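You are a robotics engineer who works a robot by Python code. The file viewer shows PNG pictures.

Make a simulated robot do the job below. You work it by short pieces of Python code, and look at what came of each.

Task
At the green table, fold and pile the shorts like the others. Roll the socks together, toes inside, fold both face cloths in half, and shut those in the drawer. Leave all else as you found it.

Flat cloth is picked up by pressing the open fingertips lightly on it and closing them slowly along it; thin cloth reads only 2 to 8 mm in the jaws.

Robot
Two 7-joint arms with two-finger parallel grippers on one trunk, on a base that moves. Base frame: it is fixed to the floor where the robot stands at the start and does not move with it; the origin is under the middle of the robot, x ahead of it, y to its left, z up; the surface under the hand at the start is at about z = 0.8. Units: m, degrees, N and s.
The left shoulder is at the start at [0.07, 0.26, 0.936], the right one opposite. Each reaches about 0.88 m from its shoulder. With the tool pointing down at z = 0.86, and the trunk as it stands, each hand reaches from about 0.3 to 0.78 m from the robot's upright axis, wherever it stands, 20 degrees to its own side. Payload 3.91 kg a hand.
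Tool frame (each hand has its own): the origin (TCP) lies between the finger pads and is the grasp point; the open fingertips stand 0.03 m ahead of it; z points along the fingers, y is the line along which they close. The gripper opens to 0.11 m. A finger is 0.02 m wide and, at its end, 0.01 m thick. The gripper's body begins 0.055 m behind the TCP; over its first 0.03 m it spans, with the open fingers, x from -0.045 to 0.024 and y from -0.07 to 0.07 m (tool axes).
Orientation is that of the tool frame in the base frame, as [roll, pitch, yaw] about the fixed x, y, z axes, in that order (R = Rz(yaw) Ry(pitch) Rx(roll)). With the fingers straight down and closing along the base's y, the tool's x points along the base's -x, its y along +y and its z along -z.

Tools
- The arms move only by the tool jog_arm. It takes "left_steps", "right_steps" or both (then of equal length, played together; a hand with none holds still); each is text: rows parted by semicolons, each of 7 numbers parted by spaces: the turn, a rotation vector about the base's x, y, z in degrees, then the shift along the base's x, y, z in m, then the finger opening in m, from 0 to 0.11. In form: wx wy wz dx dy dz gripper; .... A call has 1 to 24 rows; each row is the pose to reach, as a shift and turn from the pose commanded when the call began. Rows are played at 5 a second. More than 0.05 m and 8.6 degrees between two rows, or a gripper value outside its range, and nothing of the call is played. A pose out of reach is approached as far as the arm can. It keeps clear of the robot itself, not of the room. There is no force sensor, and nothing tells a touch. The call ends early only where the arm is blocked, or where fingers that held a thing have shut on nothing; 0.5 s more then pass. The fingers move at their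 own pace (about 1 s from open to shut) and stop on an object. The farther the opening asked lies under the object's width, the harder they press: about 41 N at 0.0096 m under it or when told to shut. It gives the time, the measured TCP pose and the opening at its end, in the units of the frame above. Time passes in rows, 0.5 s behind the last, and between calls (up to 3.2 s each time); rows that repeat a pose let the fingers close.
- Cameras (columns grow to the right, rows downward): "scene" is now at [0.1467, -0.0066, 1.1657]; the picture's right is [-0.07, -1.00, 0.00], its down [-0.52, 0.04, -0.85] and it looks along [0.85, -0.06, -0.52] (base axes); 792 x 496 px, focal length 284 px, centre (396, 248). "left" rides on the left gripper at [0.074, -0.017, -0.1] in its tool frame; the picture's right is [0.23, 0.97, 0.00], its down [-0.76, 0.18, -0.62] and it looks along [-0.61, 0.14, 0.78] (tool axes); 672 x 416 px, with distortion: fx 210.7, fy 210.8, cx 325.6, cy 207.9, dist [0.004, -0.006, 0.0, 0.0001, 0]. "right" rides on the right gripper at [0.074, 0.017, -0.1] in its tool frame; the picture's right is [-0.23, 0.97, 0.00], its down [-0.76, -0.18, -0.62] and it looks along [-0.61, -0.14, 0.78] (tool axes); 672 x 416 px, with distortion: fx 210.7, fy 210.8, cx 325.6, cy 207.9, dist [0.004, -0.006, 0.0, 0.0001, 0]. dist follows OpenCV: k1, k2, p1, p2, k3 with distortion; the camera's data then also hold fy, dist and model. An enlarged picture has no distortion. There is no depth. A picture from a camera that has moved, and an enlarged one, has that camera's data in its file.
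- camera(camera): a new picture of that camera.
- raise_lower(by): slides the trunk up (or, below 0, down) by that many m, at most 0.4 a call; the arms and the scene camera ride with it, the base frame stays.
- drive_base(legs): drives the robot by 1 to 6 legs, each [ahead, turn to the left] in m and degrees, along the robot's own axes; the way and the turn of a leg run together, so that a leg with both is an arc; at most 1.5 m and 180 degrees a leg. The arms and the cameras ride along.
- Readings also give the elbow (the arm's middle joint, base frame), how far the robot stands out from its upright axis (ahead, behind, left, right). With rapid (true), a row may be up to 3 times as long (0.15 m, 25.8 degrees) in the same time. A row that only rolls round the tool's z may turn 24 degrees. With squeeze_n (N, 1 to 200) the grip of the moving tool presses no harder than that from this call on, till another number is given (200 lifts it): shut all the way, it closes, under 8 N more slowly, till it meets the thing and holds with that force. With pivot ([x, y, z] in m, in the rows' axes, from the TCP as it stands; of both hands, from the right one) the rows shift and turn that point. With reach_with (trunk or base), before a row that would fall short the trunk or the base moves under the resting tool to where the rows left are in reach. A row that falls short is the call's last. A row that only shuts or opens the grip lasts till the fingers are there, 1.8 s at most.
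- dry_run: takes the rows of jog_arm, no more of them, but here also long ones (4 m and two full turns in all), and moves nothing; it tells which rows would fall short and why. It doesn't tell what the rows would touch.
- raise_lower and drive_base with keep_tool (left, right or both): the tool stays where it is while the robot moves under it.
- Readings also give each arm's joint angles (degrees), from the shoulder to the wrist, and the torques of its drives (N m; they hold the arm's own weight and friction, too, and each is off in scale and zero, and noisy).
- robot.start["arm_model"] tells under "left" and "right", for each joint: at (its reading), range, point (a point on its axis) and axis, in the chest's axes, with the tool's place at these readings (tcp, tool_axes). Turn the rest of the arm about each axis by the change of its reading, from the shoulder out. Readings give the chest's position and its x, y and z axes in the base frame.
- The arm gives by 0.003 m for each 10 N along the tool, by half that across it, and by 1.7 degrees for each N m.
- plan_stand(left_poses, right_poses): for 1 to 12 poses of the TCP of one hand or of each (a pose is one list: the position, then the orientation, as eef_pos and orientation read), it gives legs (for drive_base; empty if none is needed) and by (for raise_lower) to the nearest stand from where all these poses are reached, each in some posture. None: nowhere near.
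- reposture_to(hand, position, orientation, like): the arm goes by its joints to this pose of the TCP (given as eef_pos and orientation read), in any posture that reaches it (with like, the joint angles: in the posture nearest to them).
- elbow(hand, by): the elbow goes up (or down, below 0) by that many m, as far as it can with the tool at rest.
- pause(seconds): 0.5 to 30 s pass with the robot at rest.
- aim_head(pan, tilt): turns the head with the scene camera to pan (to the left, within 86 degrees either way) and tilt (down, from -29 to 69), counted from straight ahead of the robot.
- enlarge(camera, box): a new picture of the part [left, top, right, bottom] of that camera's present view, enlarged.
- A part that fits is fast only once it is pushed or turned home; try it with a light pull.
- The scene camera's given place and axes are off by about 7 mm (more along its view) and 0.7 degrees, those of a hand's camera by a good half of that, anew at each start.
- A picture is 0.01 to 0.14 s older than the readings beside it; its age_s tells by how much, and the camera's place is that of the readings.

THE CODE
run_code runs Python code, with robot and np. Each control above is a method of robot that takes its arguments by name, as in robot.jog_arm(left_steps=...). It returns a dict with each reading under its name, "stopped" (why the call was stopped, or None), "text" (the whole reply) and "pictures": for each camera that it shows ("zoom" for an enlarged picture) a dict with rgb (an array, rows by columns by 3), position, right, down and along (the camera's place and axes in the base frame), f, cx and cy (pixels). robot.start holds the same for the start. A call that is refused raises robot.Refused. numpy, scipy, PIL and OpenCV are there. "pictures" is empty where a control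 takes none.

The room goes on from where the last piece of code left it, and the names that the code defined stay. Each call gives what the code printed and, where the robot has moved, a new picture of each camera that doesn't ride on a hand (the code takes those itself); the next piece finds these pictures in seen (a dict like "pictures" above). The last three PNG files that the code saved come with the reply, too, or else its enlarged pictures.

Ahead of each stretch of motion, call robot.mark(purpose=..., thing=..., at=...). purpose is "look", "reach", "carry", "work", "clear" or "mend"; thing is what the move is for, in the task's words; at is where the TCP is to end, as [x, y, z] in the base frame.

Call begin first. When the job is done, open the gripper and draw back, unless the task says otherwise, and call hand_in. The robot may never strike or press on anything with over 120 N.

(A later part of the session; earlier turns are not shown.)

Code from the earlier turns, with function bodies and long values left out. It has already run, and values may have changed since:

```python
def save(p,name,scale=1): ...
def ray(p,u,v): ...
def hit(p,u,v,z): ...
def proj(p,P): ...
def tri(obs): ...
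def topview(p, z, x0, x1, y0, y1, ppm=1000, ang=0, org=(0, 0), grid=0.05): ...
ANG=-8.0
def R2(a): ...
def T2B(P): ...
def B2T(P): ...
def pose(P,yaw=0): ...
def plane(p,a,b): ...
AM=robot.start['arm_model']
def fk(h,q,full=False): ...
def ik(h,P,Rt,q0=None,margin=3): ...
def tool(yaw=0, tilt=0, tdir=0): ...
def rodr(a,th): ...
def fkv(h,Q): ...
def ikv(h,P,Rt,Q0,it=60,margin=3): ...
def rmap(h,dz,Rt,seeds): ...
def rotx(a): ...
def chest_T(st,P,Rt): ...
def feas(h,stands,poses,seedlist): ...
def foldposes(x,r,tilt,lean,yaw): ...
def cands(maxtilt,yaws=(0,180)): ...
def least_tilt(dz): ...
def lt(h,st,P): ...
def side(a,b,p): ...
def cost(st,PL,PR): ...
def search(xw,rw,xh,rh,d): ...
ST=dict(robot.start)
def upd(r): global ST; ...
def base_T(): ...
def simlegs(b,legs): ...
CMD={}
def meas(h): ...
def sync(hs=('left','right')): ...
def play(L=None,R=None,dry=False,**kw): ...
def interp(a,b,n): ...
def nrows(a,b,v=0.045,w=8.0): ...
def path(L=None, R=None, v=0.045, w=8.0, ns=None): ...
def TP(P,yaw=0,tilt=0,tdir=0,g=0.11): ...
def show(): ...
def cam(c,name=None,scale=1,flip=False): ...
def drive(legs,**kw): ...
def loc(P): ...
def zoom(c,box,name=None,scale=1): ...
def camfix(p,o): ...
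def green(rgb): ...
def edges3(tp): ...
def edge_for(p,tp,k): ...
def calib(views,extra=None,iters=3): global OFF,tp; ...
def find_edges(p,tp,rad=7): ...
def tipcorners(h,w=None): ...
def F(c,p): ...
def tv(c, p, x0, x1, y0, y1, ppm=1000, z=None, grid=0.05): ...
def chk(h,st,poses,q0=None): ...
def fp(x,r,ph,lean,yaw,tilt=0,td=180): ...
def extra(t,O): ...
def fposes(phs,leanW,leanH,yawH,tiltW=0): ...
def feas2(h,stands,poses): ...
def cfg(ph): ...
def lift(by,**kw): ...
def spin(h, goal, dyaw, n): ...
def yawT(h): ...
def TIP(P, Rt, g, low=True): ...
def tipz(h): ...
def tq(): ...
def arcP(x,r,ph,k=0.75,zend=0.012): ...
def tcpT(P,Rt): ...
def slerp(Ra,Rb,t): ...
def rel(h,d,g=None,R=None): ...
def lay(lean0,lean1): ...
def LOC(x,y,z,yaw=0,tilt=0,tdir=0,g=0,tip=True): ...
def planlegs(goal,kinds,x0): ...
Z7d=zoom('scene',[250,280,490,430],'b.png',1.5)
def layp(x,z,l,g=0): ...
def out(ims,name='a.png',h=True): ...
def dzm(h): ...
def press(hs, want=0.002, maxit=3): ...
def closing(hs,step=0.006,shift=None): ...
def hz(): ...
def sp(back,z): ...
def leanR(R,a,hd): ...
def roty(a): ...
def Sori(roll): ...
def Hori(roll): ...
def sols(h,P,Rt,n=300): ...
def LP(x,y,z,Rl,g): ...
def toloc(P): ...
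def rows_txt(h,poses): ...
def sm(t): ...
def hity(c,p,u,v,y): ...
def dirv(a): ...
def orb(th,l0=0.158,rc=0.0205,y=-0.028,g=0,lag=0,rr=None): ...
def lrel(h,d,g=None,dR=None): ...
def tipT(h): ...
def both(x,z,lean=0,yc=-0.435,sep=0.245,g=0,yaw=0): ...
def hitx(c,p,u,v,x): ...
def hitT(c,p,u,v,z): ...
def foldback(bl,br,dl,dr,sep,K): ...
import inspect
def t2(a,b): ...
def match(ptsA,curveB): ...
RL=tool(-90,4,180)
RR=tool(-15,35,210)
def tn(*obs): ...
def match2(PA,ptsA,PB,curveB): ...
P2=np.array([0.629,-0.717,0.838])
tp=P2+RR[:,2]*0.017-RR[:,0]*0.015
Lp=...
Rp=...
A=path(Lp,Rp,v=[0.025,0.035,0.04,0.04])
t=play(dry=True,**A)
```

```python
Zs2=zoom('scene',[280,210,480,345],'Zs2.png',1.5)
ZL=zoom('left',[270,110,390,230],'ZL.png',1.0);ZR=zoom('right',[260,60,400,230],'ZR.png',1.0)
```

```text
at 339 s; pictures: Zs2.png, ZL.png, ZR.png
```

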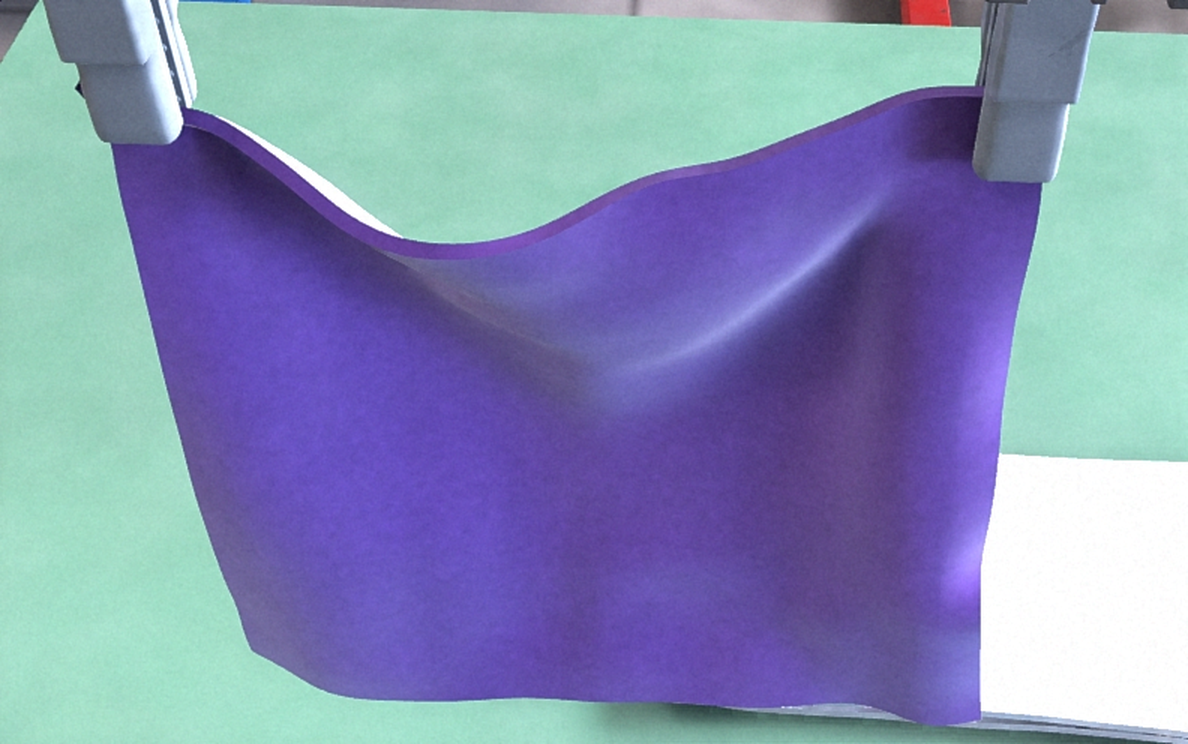

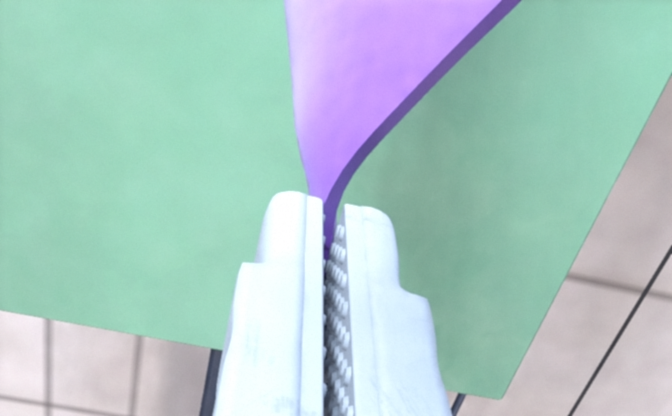

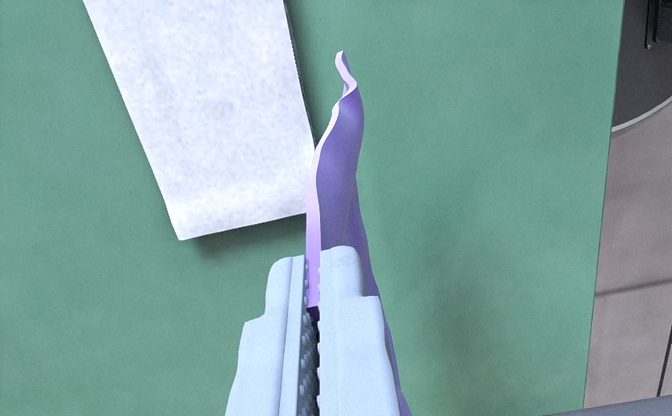

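```python
print(tipT('left'),tipT('right'))
for n,p in dict(tl=(78,88),tl_side=(112,143),l_top=(188,112),r_top=(980,90),r_side=(1042,183),bl=(252,652),br=(980,718),ltip=(140,143),rtip=(1017,181)).items():
    print(n,hitx('scene',Zs2,p[0]/1.5,p[1]/1.5,0.78 if 'tip' not in n else 0.79))
X,res=tri([(F('scene',Zs2),980/1.5,718/1.5),(F('right',ZR),341,52)]);print('br',B2T(X),res)
print('tr',hitx('right',ZR,312,310,0.779))
```

```text
[ 0.78  -0.7    1.115] [ 0.78  -0.47   1.115]
tl [ 0.78  -0.714  1.125]
tl_side [ 0.78  -0.709  1.107]
l_top [ 0.78  -0.686  1.118]
r_top [ 0.78  -0.481  1.135]
r_side [ 0.78  -0.461  1.105]
bl [ 0.78  -0.717  0.855]
br [ 0.78  -0.441  0.834]
ltip [ 0.79  -0.696  1.116]
rtip [ 0.79  -0.47   1.114]
br [ 0.79783452 -0.44671025  0.8649    ] [0.0001 0.0001]
tr [ 0.779 -0.455  1.152]
at 339 s; pictures: none, as the robot has not moved
```

```python
def both2(x,z,lean=0,yc=-0.45,sep=0.248,dl=0.007,dr=0.021):
    Rt=tool(-90,lean,180);P=np.array([x,yc,z]);d=np.array([0,sep/2,0])
    return TIP(P-d+Rt[:,2]*(dl-0.013),Rt,0,False),TIP(P+d+Rt[:,2]*(dr-0.013),Rt,0,False)
robot.mark(purpose='carry',thing='purple face cloth',at=list(map(float,T2B([0.953,-0.326,1.12]))))
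r=drive([[-0.15,-3.1]]);print(r.get('stopped'));show()
for h in CMD: CMD[h][2]=0
l,r_=both2(0.953,1.098)
A=path([l],[r_],v=0.028);t=play(dry=True,**A);print(len(A['L']),t)
if 'fall short:' not in t:
    play(**A);show()
    Lq=cam('left'); Rq=cam('right');out([Lq['rgb'],Rq['rgb']],'Wlr.png')
    Zs=zoom('scene',[280,180,620,400],'Zs.png',1.3)
```

```text
None
left T [ 0.9236 -0.6678  1.1456] err mm [0. 0. 0.] w 0.0031 q [138.3, 19.0, -113.0, 107.4, -70.9, 41.5, -96.8]
right T [ 0.9354 -0.4406  1.1436] err mm [0. 0. 0.] w 0.0027 q [137.6, 11.0, -110.0, 105.0, -67.7, 42.5, 97.3]
base [  1.384  -0.522 180.1  ] chest z 1.1633
5 every row is in reach
left T [ 0.951  -0.5753  1.1327] err mm [-2.1 -1.1 -1.3] w 0.0031 q [134.9, 8.9, -105.1, 106.3, -68.7, 40.7, -80.8]
right T [ 0.9519 -0.3263  1.1192] err mm [-1.2 -0.1 -0.8] w 0.0027 q [139.1, 27.6, -114.4, 119.2, -69.0, 37.4, 89.3]
base [  1.384  -0.522 180.1  ] chest z 1.1633
at 344 s; pictures: scene, Wlr.png, Zs.png
```

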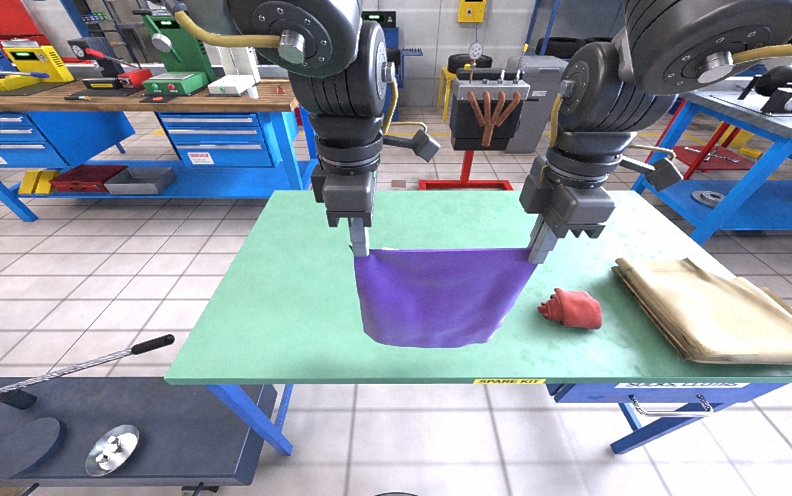

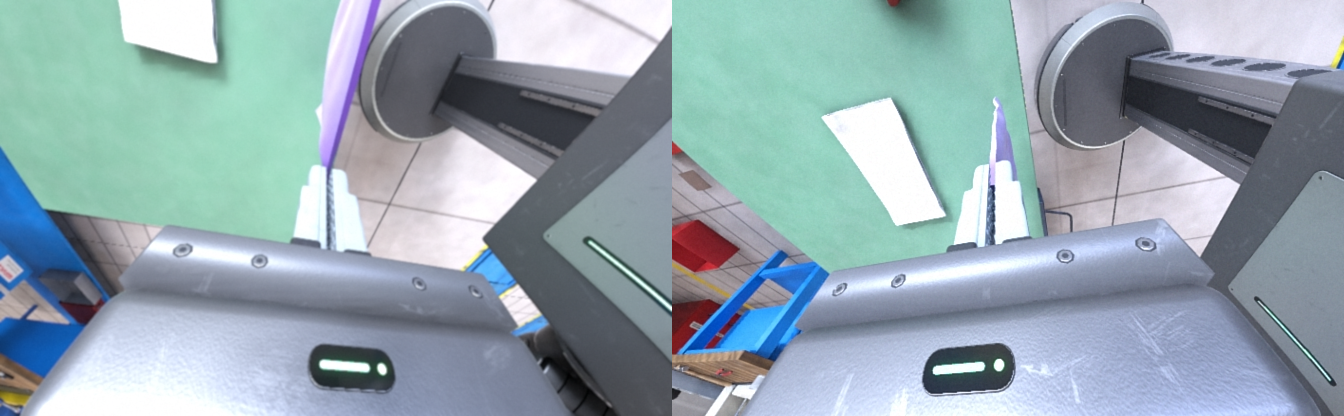

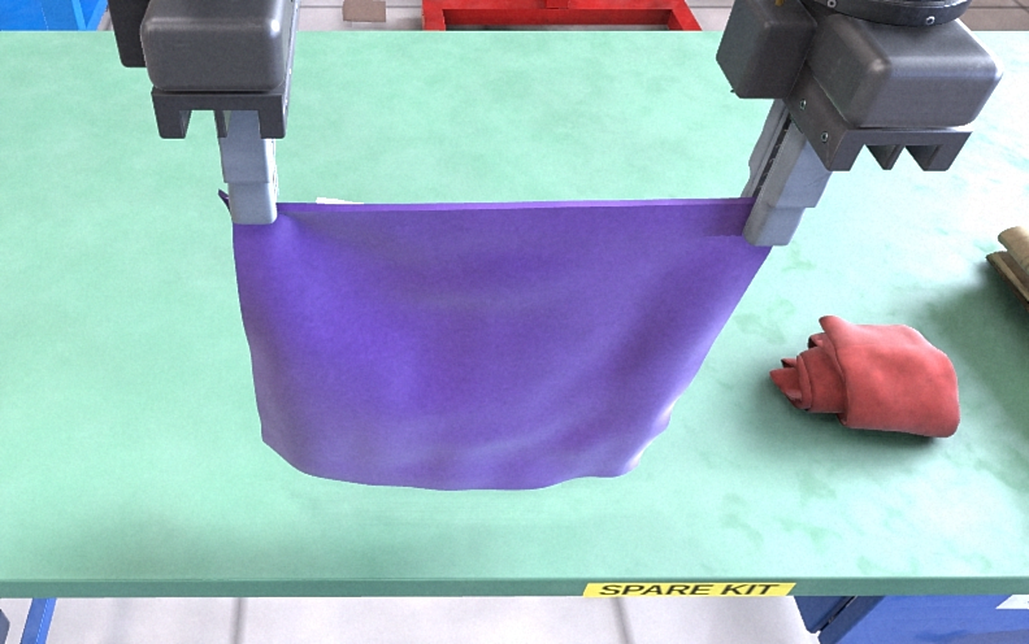

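```python
K=[(0.945,1.076,0),(0.925,1.06,0),(0.887,1.027,2),(0.842,0.987,7),(0.803,0.956,12),(0.78,0.94,16)]
W=[both2(*k,sep=0.246) for k in K]
A=path([w[0] for w in W],[w[1] for w in W],v=[0.024,0.02,0.028,0.032,0.028,0.02]);t=play(dry=True,**A);print(len(A['L']),t)
if 'fall short:' not in t:
    robot.mark(purpose='work',thing='purple face cloth',at=list(map(float,W[-1][1][0])))
    play(**A);show()
    Lq=cam('left'); Rq=cam('right');out([Lq['rgb'],Rq['rgb']],'Wlr.png')
    Zs=zoom('scene',[300,220,560,385],'Zs.png',1.5)
```

```text
11 every row is in reach
left T [ 0.7882 -0.5745  0.9732] err mm [-1.9 -1.2 -1.4] w 0.0029 q [116.2, 2.0, -121.7, 88.7, -58.9, 11.0, -93.4]
right T [ 0.7849 -0.3265  0.9602] err mm [-1.1  0.6 -0.9] w 0.0027 q [116.6, 20.9, -125.6, 98.8, -57.4, 5.1, 76.1]
base [  1.384  -0.522 180.1  ] chest z 1.163
at 350 s; pictures: scene, Wlr.png, Zs.png
```

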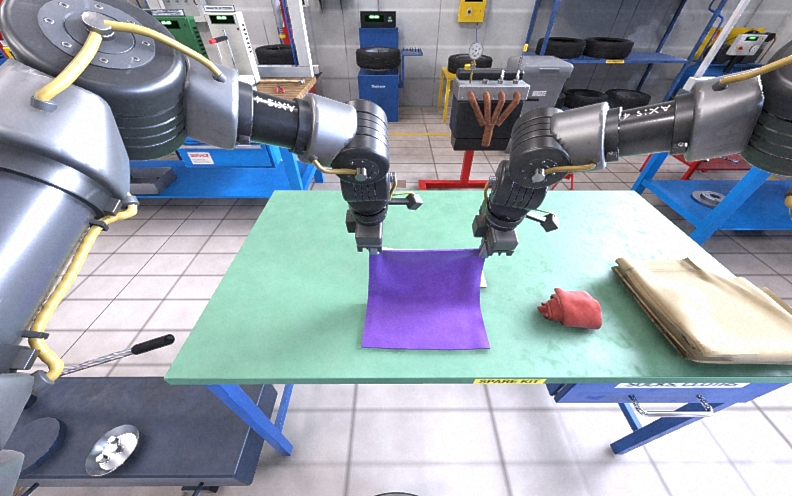

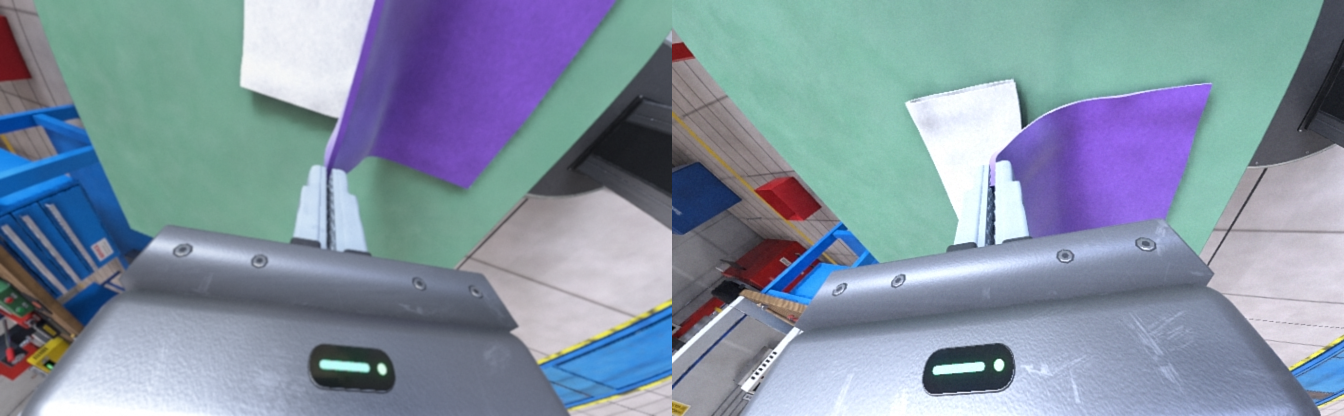

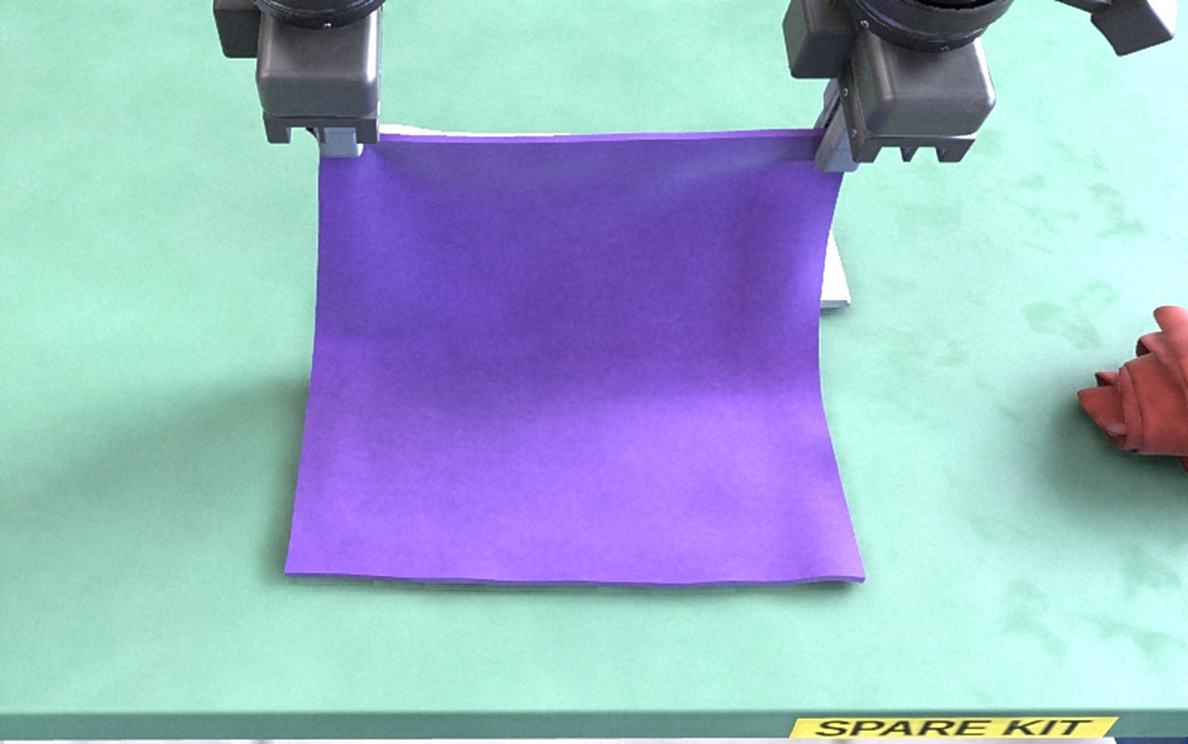

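```python
bl_s=hitT('scene',Zs,285/1.5,573/1.5,0.804);br_s=hitT('scene',Zs,865/1.5,578/1.5,0.806)
print(bl_s,br_s,np.linalg.norm(bl_s-br_s))
print(hitT('left',Lq,467,187,0.804),hitT('right',Rq,1212-672,84,0.806))
print(tri([(F('scene',Zs),285/1.5,573/1.5),(F('left',Lq),467,187)]),tri([(F('scene',Zs),865/1.5,578/1.5),(F('right',Rq),540,84)]))
print('tips seen',hitx('scene',Zs,342/1.5,156/1.5,0.792),hitx('scene',Zs,838/1.5,171/1.5,0.788),tipT('left'),tipT('right'))
```

```text
[ 0.93590195 -0.5997273   0.804     ] [ 0.93962521 -0.32211572  0.806     ] 0.27764374818792276
[ 0.93398179 -0.59878336  0.804     ] [ 0.93968274 -0.32451735  0.806     ]
(array([ 0.8424, -0.724 ,  0.8021]), array([0.0002, 0.0002])) (array([ 0.8856, -0.451 ,  0.8071]), array([0.001, 0.001]))
tips seen [ 0.792 -0.573  0.943] [ 0.788 -0.326  0.93 ] [ 0.78165382 -0.573       0.94576757] [ 0.7777949  -0.327       0.93230991]
at 350 s; pictures: none, as the robot has not moved
```

```python
bl=np.array([0.935,-0.599,0.804]);br=np.array([0.940,-0.3235,0.804])
for mx in (42,36,30):
    Kf=[(0.095,0.93,22),(0.05,0.90,min(32,mx-4)),(0.018,0.862,mx-2),(0.003,0.832,mx),(-0.002,0.817,mx)]
    W=foldback(bl,br,(0.007,0.014),(0.021,0.012),0.247,Kf)
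    A=path([w[0] for w in W],[w[1] for w in W],v=[0.03,0.028,0.025,0.018,0.015]);t=play(dry=True,**A);print(mx,len(A['L']),t[:300])
    if 'fall short:' not in t: break
if 'fall short:' not in t:
    robot.mark(purpose='work',thing='purple face cloth',at=list(map(float,W[-1][1][0])))
    play(**A);show()
    Lq=cam('left'); Rq=cam('right');out([Lq['rgb'],Rq['rgb']],'Wlr.png')
    Zs=zoom('scene',[300,220,560,385],'Zs.png',1.5)
```

```text
42 12 every row is in reach
left T [ 0.9489 -0.5855  0.8377] err mm [-1.6 -1.3 -1.6] w 0.0029 q [103.7, -22.9, -138.8, 128.0, -77.4, -43.2, -23.3]
right T [ 0.94   -0.3361  0.8394] err mm [-0.7  0.8  0.1] w 0.0027 q [100.0, -6.4, -146.8, 137.9, -83.4, -58.0, 158.5]
base [  1.384  -0.522 180.1  ] chest z 1.163
at 353 s; pictures: scene, Wlr.png, Zs.png
```

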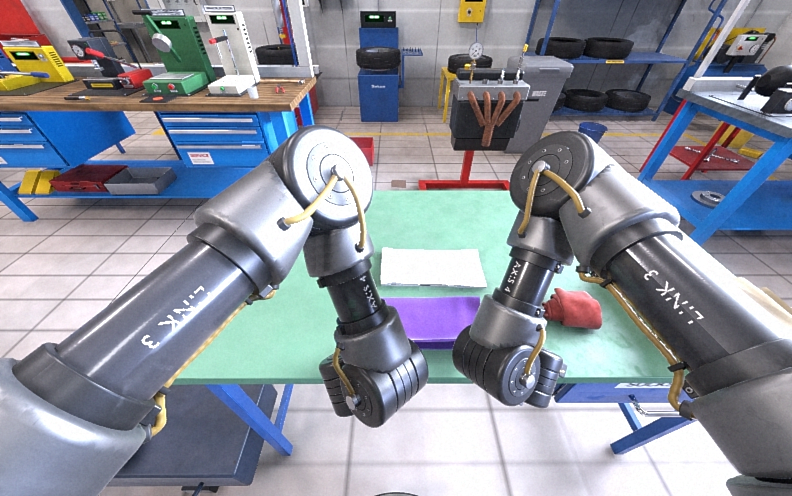

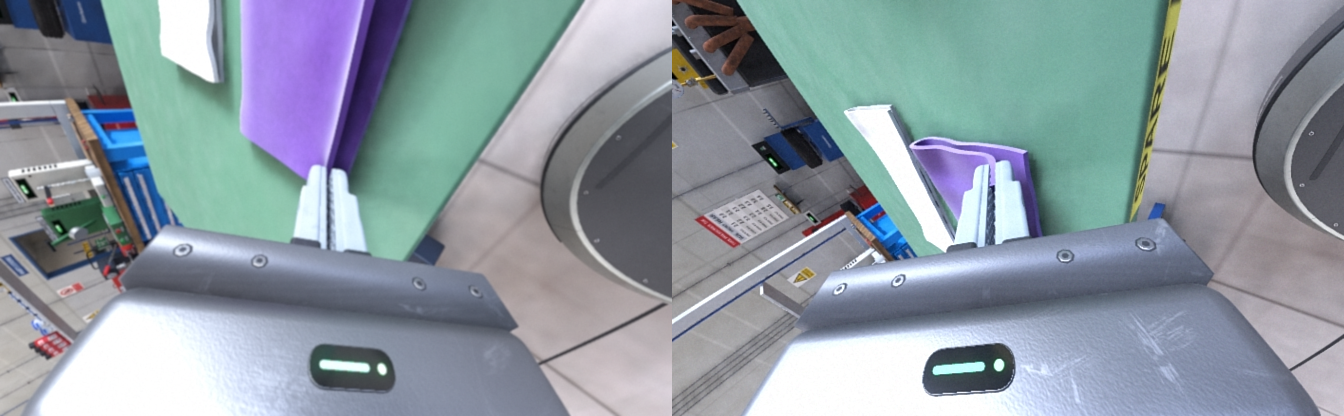

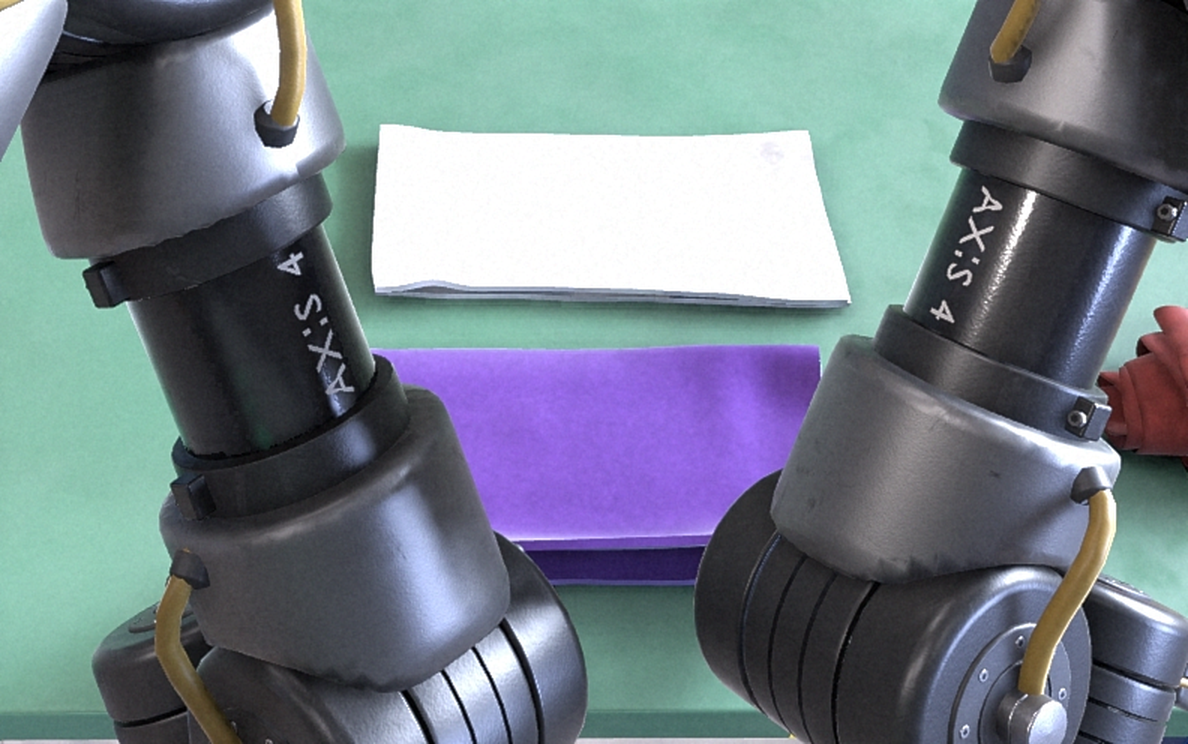

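```python
W=foldback(bl,br,(0.007,0.014),(0.021,0.012),0.247,[(-0.006,0.817,40),(-0.008,0.822,39),(-0.034,0.836,31),(-0.04,0.87,20)])
Ls=[w[0] for w in W];Rs=[w[1] for w in W]
for X in (Ls,Rs):
    for k in (1,2,3): X[k][2]=0.028
Ls.append(TP([1.0,-0.76,1.02],-90,0,180,0.028));Rs.append(TP([0.98,-0.27,1.0],-90,5,180,0.045))
A=path(Ls,Rs,ns=[1,3,2,1,0]);t=play(dry=True,**A);print(len(A['L']),t)
if 'fall short:' not in t:
    robot.mark(purpose='clear',thing='purple face cloth',at=list(map(float,Rs[-1][0])))
    play(**A);show()
    Lq=cam('left'); Rq=cam('right');out([Lq['rgb'],Rq['rgb']],'Wlr.png')
    Zs=zoom('scene',[300,220,560,385],'Zs.png',1.5);Zd=zoom('scene',[540,340,792,496],'Zd.png',1.5)
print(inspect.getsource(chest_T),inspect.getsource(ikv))
```

```text
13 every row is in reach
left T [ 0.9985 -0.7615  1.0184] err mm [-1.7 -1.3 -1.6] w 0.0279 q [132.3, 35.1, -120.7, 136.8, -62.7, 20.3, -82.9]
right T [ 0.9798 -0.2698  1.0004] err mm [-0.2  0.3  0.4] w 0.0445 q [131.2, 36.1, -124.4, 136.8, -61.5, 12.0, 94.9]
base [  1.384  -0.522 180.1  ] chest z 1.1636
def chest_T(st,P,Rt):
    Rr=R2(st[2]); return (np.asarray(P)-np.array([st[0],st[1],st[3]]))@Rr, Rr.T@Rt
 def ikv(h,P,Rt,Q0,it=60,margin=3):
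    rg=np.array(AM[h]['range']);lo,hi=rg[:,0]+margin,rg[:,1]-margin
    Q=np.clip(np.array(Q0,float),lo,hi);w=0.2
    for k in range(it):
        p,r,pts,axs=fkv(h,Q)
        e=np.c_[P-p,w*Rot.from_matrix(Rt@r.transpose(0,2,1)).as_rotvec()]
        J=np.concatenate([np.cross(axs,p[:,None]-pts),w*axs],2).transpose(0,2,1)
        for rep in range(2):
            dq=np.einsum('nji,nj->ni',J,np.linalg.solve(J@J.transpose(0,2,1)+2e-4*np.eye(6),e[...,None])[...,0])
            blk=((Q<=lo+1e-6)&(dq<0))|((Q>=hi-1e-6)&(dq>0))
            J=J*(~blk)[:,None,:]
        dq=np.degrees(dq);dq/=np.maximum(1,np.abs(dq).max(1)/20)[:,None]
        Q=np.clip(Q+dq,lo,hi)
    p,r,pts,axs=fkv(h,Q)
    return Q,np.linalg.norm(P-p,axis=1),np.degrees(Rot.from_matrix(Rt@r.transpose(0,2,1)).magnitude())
at 357 s; pictures: scene, Wlr.png, Zs.png, Zd.png
```

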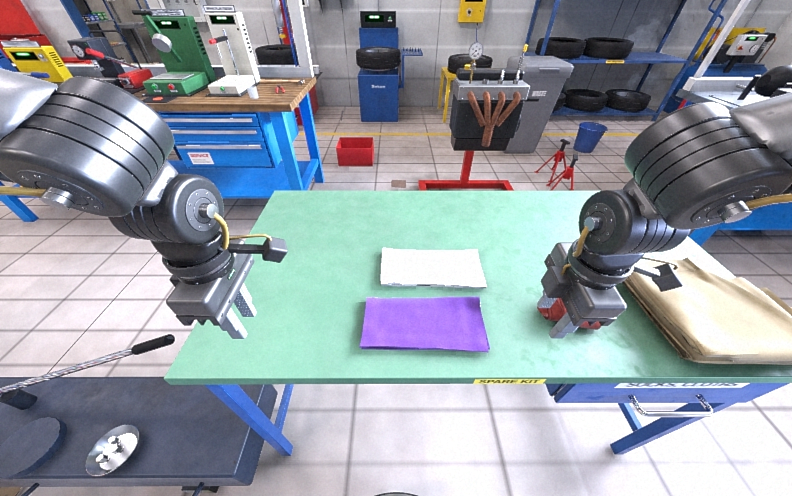

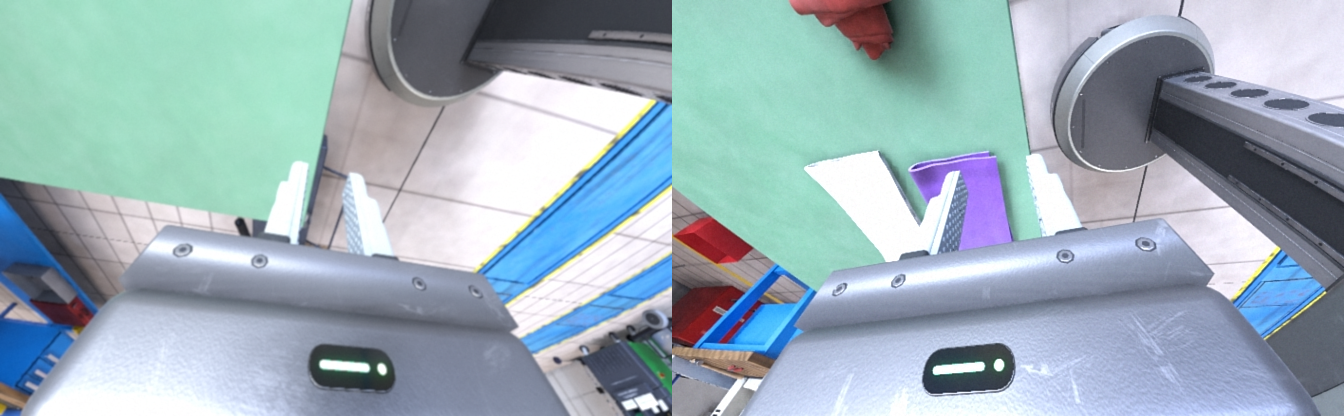

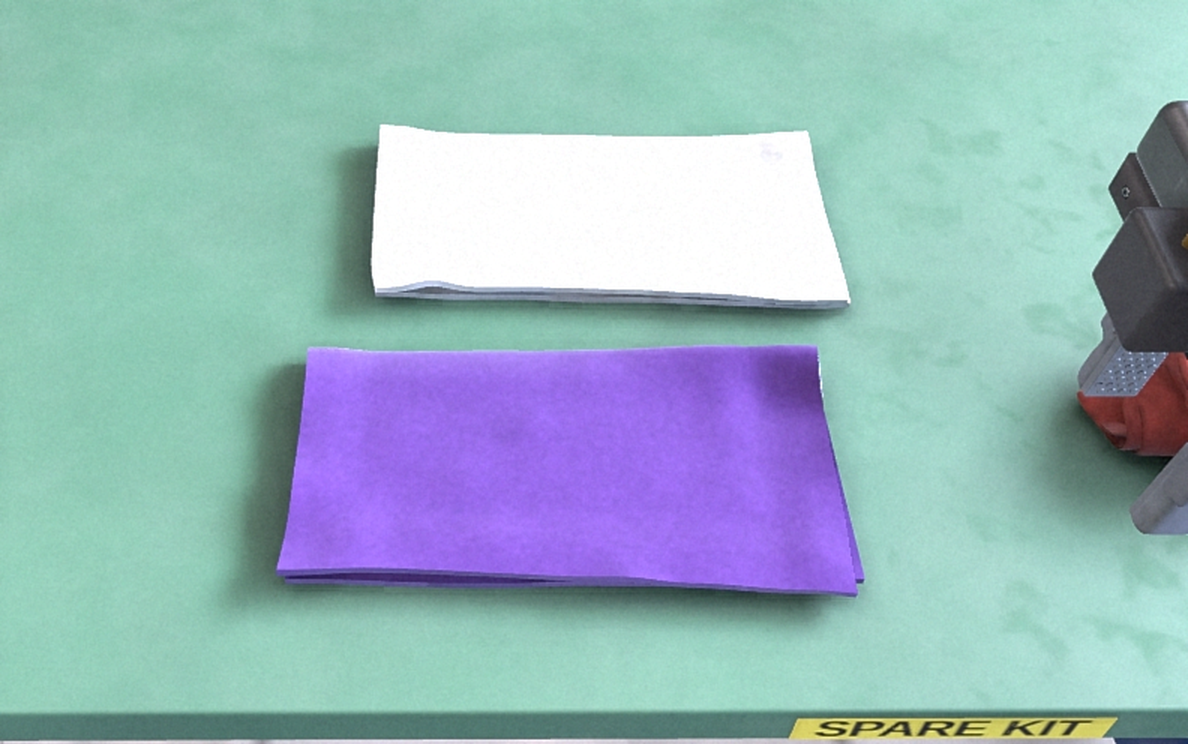

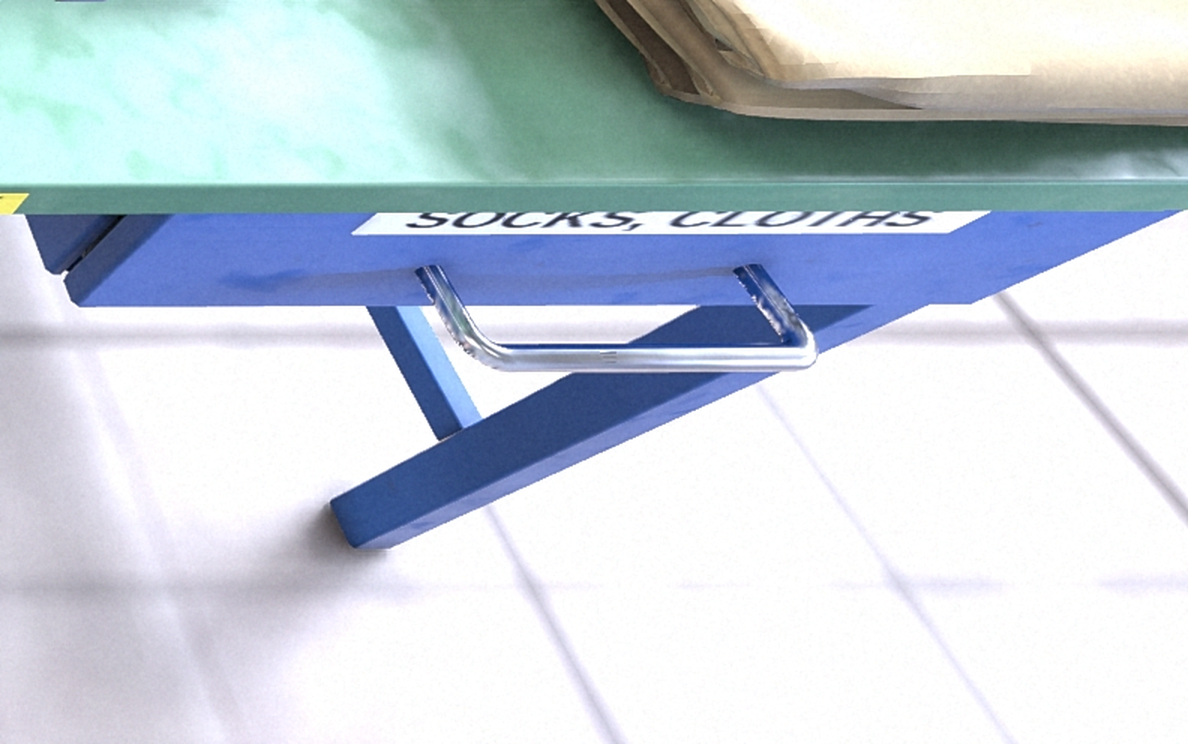

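```python
D1=F('scene',Zd);D2=F('scene',Z7d);print(B2T(D1['position']),B2T(D2['position']))
for n,a,b in [('postL',(428,268),(380,252)),('postR',(747,267),(690,257)),('barL',(487,357),(375,330)),('barR',(808,358),(690,335))]:
    print(n,tn((D1,a),(D2,b)))
save(Z7d,'Z7d.png',1.5)
for n,p in dict(w_fl=(380,127),w_fr=(808,132),w_nl=(376,290),w_nr=(849,301),p_fl=(308,349),p_fr=(818,347),p_nl=(278,570),p_nr=(857,592),p_nr_low=(864,579)).items():
    print(n,hitT('scene',Zs,p[0]/1.5,p[1]/1.5,0.812 if '_f' in n else 0.807).round(3))
```

```text
[ 1.24299241 -0.52800466  1.37830492] [1.34020942 0.20733769 1.34479613]
postL (array([0.9875, 0.0265, 0.6767]), array([0.0006, 0.0006]))
postR (array([0.9869, 0.1869, 0.6762]), array([0.0008, 0.0008]))
barL (array([1.0276, 0.0314, 0.6745]), array([0.0002, 0.0002]))
barR (array([1.0266, 0.1882, 0.6716]), array([0.0006, 0.0006]))
w_fl [ 0.628 -0.564  0.812]
w_fr [ 0.632 -0.284  0.812]
w_nl [ 0.762 -0.562  0.807]
w_nr [ 0.77  -0.289  0.807]
p_fl [ 0.808 -0.598  0.812]
p_fr [ 0.806 -0.316  0.812]
p_nl [ 0.936 -0.603  0.807]
p_nr [ 0.947 -0.328  0.807]
p_nr_low [ 0.94  -0.323  0.807]
at 357 s; pictures: Z7d.png
```

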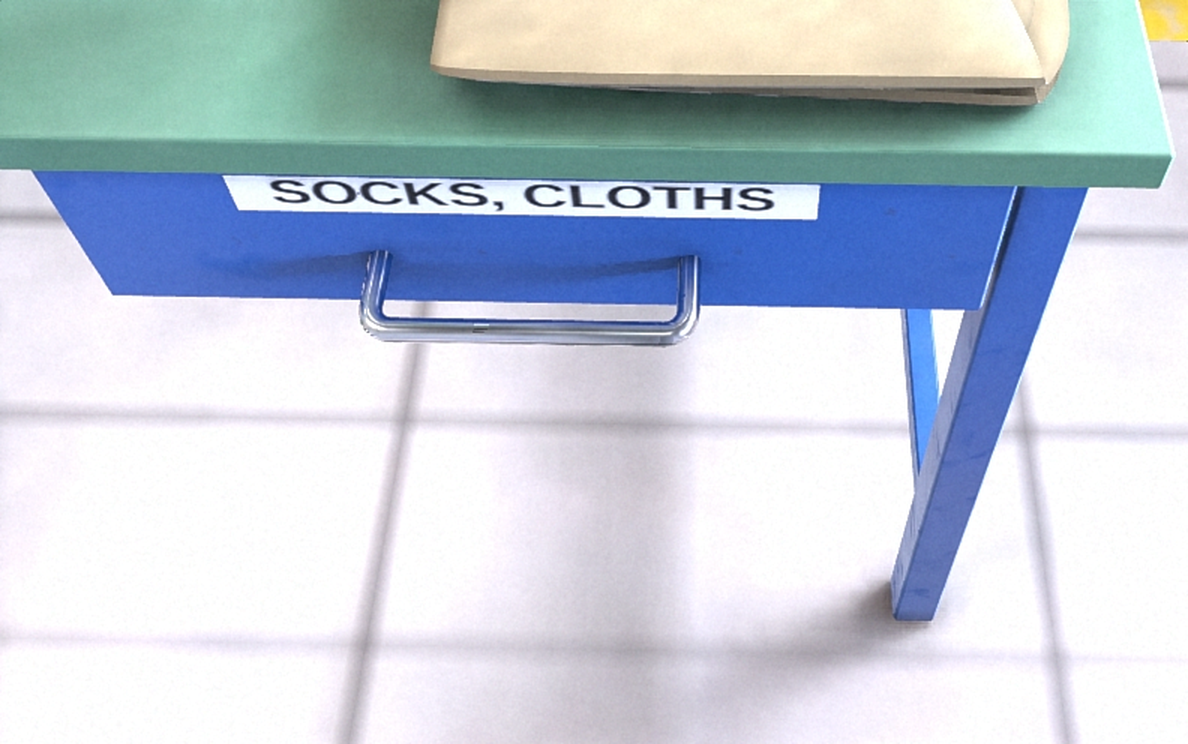

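```python
for n,a,b in [('frontBL',(77,305),(113,294)),('frontBR',(972,303),(978,309))]: print(n,tn((D1,a),(D2,b)))
print(np.array(AM['right']['range']))
qn=ST['right'].get('joint_angles') if isinstance(ST.get('right'),dict) else None
print([k for k in ST.keys()][:40])
seeds=[np.array([131.2,36.1,-124.4,136.8,-61.5,12.0,94.9]),np.array([100,30,-125,90,-57,5,0.]),np.array([100,60,-125,110,-57,5,100.]),np.array([100,30,-125,90,-57,5,-90.])]
Rh=tool(-90,45,180)
PS=dict(H0=([1.036,0.108,0.684],Rh),Hm=([1.2,0.108,0.684],Rh),H1=([1.37,0.108,0.684],Rh),
 W=([0.70,-0.293,0.83],tool(0,6,-90)),Wu=([0.78,-0.27,1.13],tool(0,0,-90)),P=([0.875,-0.328,0.83],tool(0,6,-90)),
 L0=([1.08,-0.09,0.97],tool(0)),L1=([1.08,0.2,0.68],tool(0,8,-90)),L2=([1.24,-0.09,0.97],tool(0)),L3=([1.24,0.2,0.68],tool(0,8,-90)),Ro=([0.85,-0.10,0.84],tool(-90)),Rp=([1.15,0.26,0.68],tool(0)))
stands=[(x,y,hd,z) for x in (1.22,1.28,1.34,1.40) for y in (-0.52,-0.46,-0.40,-0.34) for hd in (140,150,160,170) for z in (1.08,1.16)]
E=feas('right',stands,list(PS.values()),seeds)
ok=(E<0.004)
for i in np.argsort(-ok.sum(1))[:40]: print(stands[i],[k for k,o in zip(PS,ok[i]) if not o])
```

```text
frontBL (array([ 0.9872, -0.1283,  0.6245]), array([0.0002, 0.0002]))
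frontBR (array([0.9871, 0.3422, 0.6258]), array([0.0003, 0.0003]))
[[ -66.  170.]
 [ -23.  147.]
 [-147.  147.]
 [   2.  144.]
 [ -84.   84.]
 [-115.  115.]
 [-172.  172.]]
['stopped', 'text', 'time_s', 'left_eef_pos', 'left_orientation', 'left_width', 'left_joint angles', 'left_joint torques', 'left_elbow', 'right_eef_pos', 'right_orientation', 'right_width', 'right_joint angles', 'right_joint torques', 'right_elbow', 'trunk travel left (down, up)', 'robot x, y, heading', 'stands out', 'chest position', 'chest axes', 'head pan, tilt', 'pictures', 'arm_model', 'stopped in leg 2', 'stopped in leg 1', "right joints allow a turn about the tool's z of", 'cut short', "left joints allow a turn about the tool's z of"]
(1.22, -0.52, 140, 1.16) ['W', 'L2']
(1.22, -0.52, 150, 1.08) ['L0', 'L2']
(1.22, -0.52, 150, 1.16) ['L0', 'L2']
(1.22, -0.52, 160, 1.08) ['L0', 'L2']
(1.22, -0.52, 170, 1.08) ['L0', 'L2']
(1.22, -0.52, 160, 1.16) ['L0', 'L2']
(1.22, -0.46, 150, 1.08) ['L0', 'L2']
(1.22, -0.46, 150, 1.16) ['L0', 'L2']
(1.22, -0.46, 160, 1.16) ['L0', 'L2']
(1.22, -0.46, 160, 1.08) ['L0', 'L2']
(1.22, -0.4, 160, 1.16) ['L0', 'L2']
(1.22, -0.4, 170, 1.16) ['L0', 'L2']
(1.22, -0.34, 170, 1.16) ['L0', 'L2']
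(1.22, -0.34, 160, 1.16) ['L0', 'L2']
(1.28, -0.52, 150, 1.08) ['W', 'L2']
(1.28, -0.52, 150, 1.16) ['W', 'L2']
(1.28, -0.46, 160, 1.16) ['L0', 'L2']
(1.28, -0.46, 160, 1.08) ['L0', 'L2']
(1.28, -0.52, 170, 1.16) ['L0', 'L2']
(1.28, -0.52, 170, 1.08) ['L0', 'L2']
(1.28, -0.52, 160, 1.08) ['L0', 'L2']
(1.28, -0.52, 160, 1.16) ['L0', 'L2']
(1.28, -0.4, 170, 1.16) ['L0', 'L2']
(1.28, -0.34, 170, 1.16) ['L0', 'L2']
(1.4, -0.52, 150, 1.08) ['W', 'Wu']
(1.34, -0.4, 170, 1.16) ['L0', 'L2']
(1.34, -0.46, 160, 1.16) ['W', 'L2']
(1.34, -0.46, 170, 1.16) ['L0', 'L2']
(1.34, -0.46, 170, 1.08) ['L0', 'L2']
(1.34, -0.52, 160, 1.16) ['W', 'L2']
(1.34, -0.52, 170, 1.16) ['L0', 'L2']
(1.34, -0.52, 170, 1.08) ['L0', 'L2']
(1.28, -0.34, 160, 1.16) ['W', 'L0', 'L2']
(1.28, -0.46, 170, 1.16) ['H1', 'L0', 'L2']
(1.28, -0.4, 160, 1.08) ['W', 'L0', 'L2']
(1.28, -0.4, 170, 1.08) ['H1', 'L0', 'L2']
(1.28, -0.4, 160, 1.16) ['W', 'L0', 'L2']
(1.28, -0.34, 170, 1.08) ['H1', 'L0', 'L2']
(1.28, -0.46, 140, 1.08) ['W', 'Wu', 'L2']
(1.28, -0.46, 150, 1.08) ['W', 'Wu', 'L2']
at 357 s; pictures: none, as the robot has not moved
```

```python
PS=dict(H0=([1.036,0.108,0.684],Rh),Hm=([1.2,0.108,0.684],Rh),H1=([1.37,0.108,0.684],Rh),
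 W=([0.69,-0.293,0.83],tool(0,6,-90)),Wu=([0.78,-0.25,1.13],tool(0,5,-90)),P=([0.875,-0.328,0.83],tool(0,6,-90)),
 C=([1.03,-0.08,1.13],tool(0,15,-90)),
 L0=([1.08,-0.04,0.95],tool(0,20,-90)),L1=([1.08,0.21,0.68],tool(0,12,-90)),L2=([1.23,-0.04,0.95],tool(0,20,-90)),L3=([1.23,0.21,0.68],tool(0,12,-90)),Ro=([0.85,-0.10,0.84],tool(-90)),Rp=([1.15,0.26,0.68],tool(0)))
stands=[(x,y,hd,z) for x in (1.20,1.25,1.30,1.34,1.384) for y in (-0.58,-0.522,-0.47,-0.42) for hd in (145,152,159,166,173) for z in (1.10,1.164,1.22)]
E=feas('right',stands,list(PS.values()),seeds)
ok=(E<0.004)
for i in np.argsort(-ok.sum(1),kind='stable')[:70]: print(stands[i],[k for k,o in zip(PS,ok[i]) if not o])
```

```text
(1.2, -0.58, 152, 1.1) []
(1.2, -0.58, 152, 1.164) []
(1.2, -0.58, 159, 1.22) []
(1.2, -0.522, 152, 1.22) []
(1.2, -0.522, 159, 1.22) []
(1.25, -0.58, 159, 1.1) []
(1.25, -0.58, 159, 1.164) []
(1.25, -0.58, 159, 1.22) []
(1.25, -0.522, 159, 1.22) []
(1.25, -0.522, 166, 1.22) []
(1.3, -0.58, 159, 1.1) []
(1.3, -0.58, 159, 1.164) []
(1.3, -0.58, 166, 1.164) []
(1.3, -0.522, 159, 1.1) []
(1.3, -0.522, 159, 1.164) []
(1.3, -0.522, 166, 1.22) []
(1.3, -0.522, 173, 1.22) []
(1.34, -0.522, 166, 1.1) []
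(1.34, -0.522, 166, 1.164) []
(1.34, -0.522, 173, 1.22) []
(1.2, -0.58, 145, 1.1) ['L2']
(1.2, -0.58, 152, 1.22) ['L1']
(1.2, -0.58, 159, 1.164) ['L0']
(1.2, -0.58, 166, 1.1) ['C']
(1.2, -0.58, 166, 1.164) ['C']
(1.2, -0.58, 166, 1.22) ['C']
(1.2, -0.58, 173, 1.1) ['C']
(1.2, -0.58, 173, 1.164) ['C']
(1.2, -0.522, 145, 1.1) ['L2']
(1.2, -0.522, 145, 1.164) ['L2']
(1.2, -0.522, 145, 1.22) ['W']
(1.2, -0.522, 152, 1.1) ['L2']
(1.2, -0.522, 152, 1.164) ['L2']
(1.2, -0.522, 159, 1.164) ['L2']
(1.2, -0.522, 166, 1.22) ['C']
(1.2, -0.522, 173, 1.22) ['C']
(1.2, -0.47, 152, 1.164) ['L2']
(1.2, -0.47, 152, 1.22) ['L2']
(1.25, -0.58, 152, 1.1) ['L2']
(1.25, -0.58, 152, 1.164) ['L1']
(1.25, -0.58, 166, 1.164) ['C']
(1.25, -0.58, 166, 1.22) ['C']
(1.25, -0.58, 173, 1.1) ['C']
(1.25, -0.58, 173, 1.164) ['C']
(1.25, -0.58, 173, 1.22) ['C']
(1.25, -0.522, 145, 1.1) ['W']
(1.25, -0.522, 145, 1.164) ['W']
(1.25, -0.522, 145, 1.22) ['W']
(1.25, -0.522, 152, 1.1) ['L2']
(1.25, -0.522, 152, 1.164) ['L2']
(1.25, -0.522, 152, 1.22) ['W']
(1.25, -0.522, 159, 1.1) ['L2']
(1.25, -0.522, 159, 1.164) ['L2']
(1.25, -0.522, 173, 1.22) ['C']
(1.25, -0.47, 159, 1.1) ['L2']
(1.25, -0.47, 159, 1.164) ['L2']
(1.25, -0.47, 159, 1.22) ['L2']
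(1.3, -0.58, 166, 1.22) ['L1']
(1.3, -0.58, 173, 1.1) ['C']
(1.3, -0.58, 173, 1.164) ['C']
(1.3, -0.58, 173, 1.22) ['C']
(1.3, -0.522, 152, 1.1) ['W']
(1.3, -0.522, 152, 1.164) ['W']
(1.3, -0.522, 152, 1.22) ['W']
(1.3, -0.522, 159, 1.22) ['W']
(1.3, -0.522, 166, 1.1) ['L2']
(1.3, -0.522, 166, 1.164) ['L2']
(1.3, -0.47, 166, 1.1) ['L2']
(1.3, -0.47, 166, 1.164) ['L2']
(1.3, -0.47, 166, 1.22) ['L2']
at 357 s; pictures: none, as the robot has not moved
```

```python
robot.mark(purpose='reach',thing='drawer handle',at=list(map(float,T2B([1.036,0.108,0.684]))))
gs={h:CMD[h][2] for h in CMD}
r=drive([[0.076,-18.5]]);print(r.get('stopped'))
for h in CMD: CMD[h][2]=gs[h]
upd(robot.aim_head(pan=-30,tilt=54));show()
bar=np.array([1.027,0.108,0.675]);Rh=tool(-90,45,180)
G=bar-Rh[:,2]*0.012
Rp=[TP([1.07,-0.02,0.93],-90,25,180,0.04),[T2B(G-Rh[:,2]*0.075),R2(ANG)@Rh,0.036]]
A=path(None,Rp);print(len(A['R']),play(dry=True,**A))
full=path(None,Rp+[[T2B(G),R2(ANG)@Rh,0.036],[T2B(G+[0.35,0,0]),R2(ANG)@Rh,0.036]]);print(play(dry=True,**full))
```

```text
None
left T [ 0.8672 -0.6205  1.0188] err mm [ 0.3 -0.8  0.1] w 0.0279 q [132.4, 35.2, -120.6, 136.8, -62.7, 20.4, -83.0]
right T [ 0.999  -0.1465  1.0006] err mm [ 0.3 -0.8  0.5] w 0.0445 q [131.2, 36.0, -124.4, 136.7, -61.5, 12.0, 94.8]
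base [  1.309  -0.509 162.2  ] chest z 1.1636
10 right hand would fall short: row 3, 4 (row 3: joint 3, 4 at its end (1 is at the shoulder); short by 0.04 m and 7.0 degrees; another posture of the arm reaches the last pose; with reach_with the robot looks for a place from which the rows are in reach)
right hand would fall short: row 3, 4 (row 3: joint 3, 4 at its end (1 is at the shoulder); short by 0.04 m and 7.0 degrees; another posture of the arm reaches the last pose; with reach_with the robot looks for a place from which the rows are in reach)
at 360 s; pictures: scene
```

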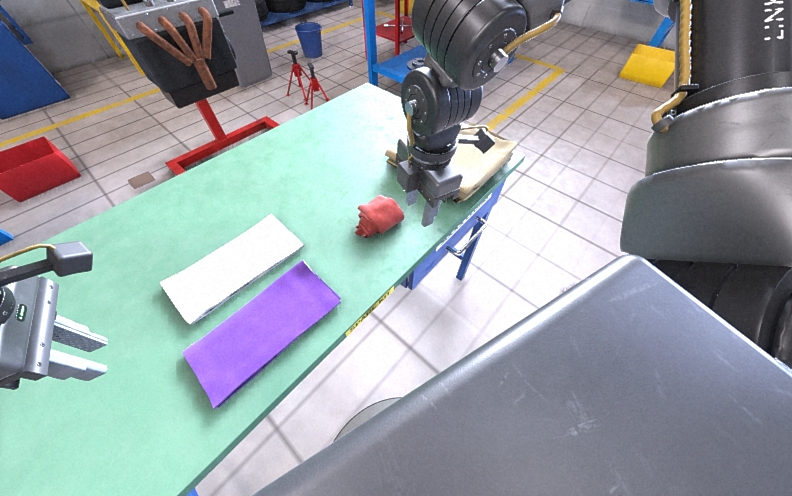

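```python
for wp in [([1.04,0.05,0.95],8),([1.05,0.07,0.93],12),([1.06,0.08,0.92],15)]:
    Rp=[TP(wp[0],-90,wp[1],180,0.04),[T2B(G-Rh[:,2]*0.075),R2(ANG)@Rh,0.036]]
    A=path(None,Rp);print(len(A['R']),play(dry=True,**A))
    full=path(None,Rp+[[T2B(G),R2(ANG)@Rh,0.036],[T2B(G+[0.35,0,0]),R2(ANG)@Rh,0.036]]);print(play(dry=True,**full))
```

```text
11 every row is in reach
every row is in reach
11 every row is in reach
every row is in reach
11 every row is in reach
every row is in reach
at 360 s; pictures: scene
```

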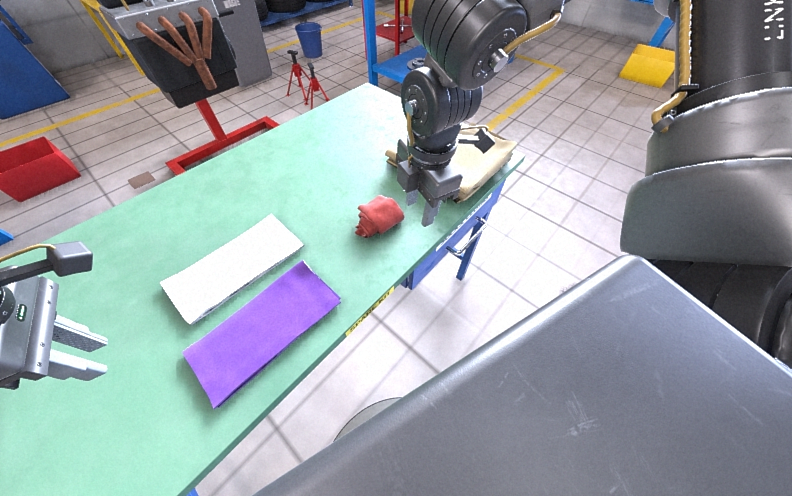

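```python
Rp=[TP([1.06,0.08,0.92],-90,15,180,0.04),[T2B(G-Rh[:,2]*0.07),R2(ANG)@Rh,0.036]]
A=path(None,Rp);play(**A);show()
Rq=cam('right','Rq.png',1.6);Zd2=zoom('scene',[400,150,600,310],'Zd.png',1.3)
```

```text
left T [ 0.8672 -0.6203  1.0187] err mm [ 0.3 -0.5  0. ] w 0.0279 q [132.3, 35.2, -120.4, 136.8, -62.9, 20.4, -83.0]
right T [1.0855 0.1082 0.7333] err mm [0.5 0.2 0.3] w 0.0355 q [62.3, 85.3, -123.0, 105.4, 14.3, -6.8, -15.0]
base [  1.309  -0.509 162.2  ] chest z 1.1634
at 363 s; pictures: scene, Rq.png, Zd.png
```

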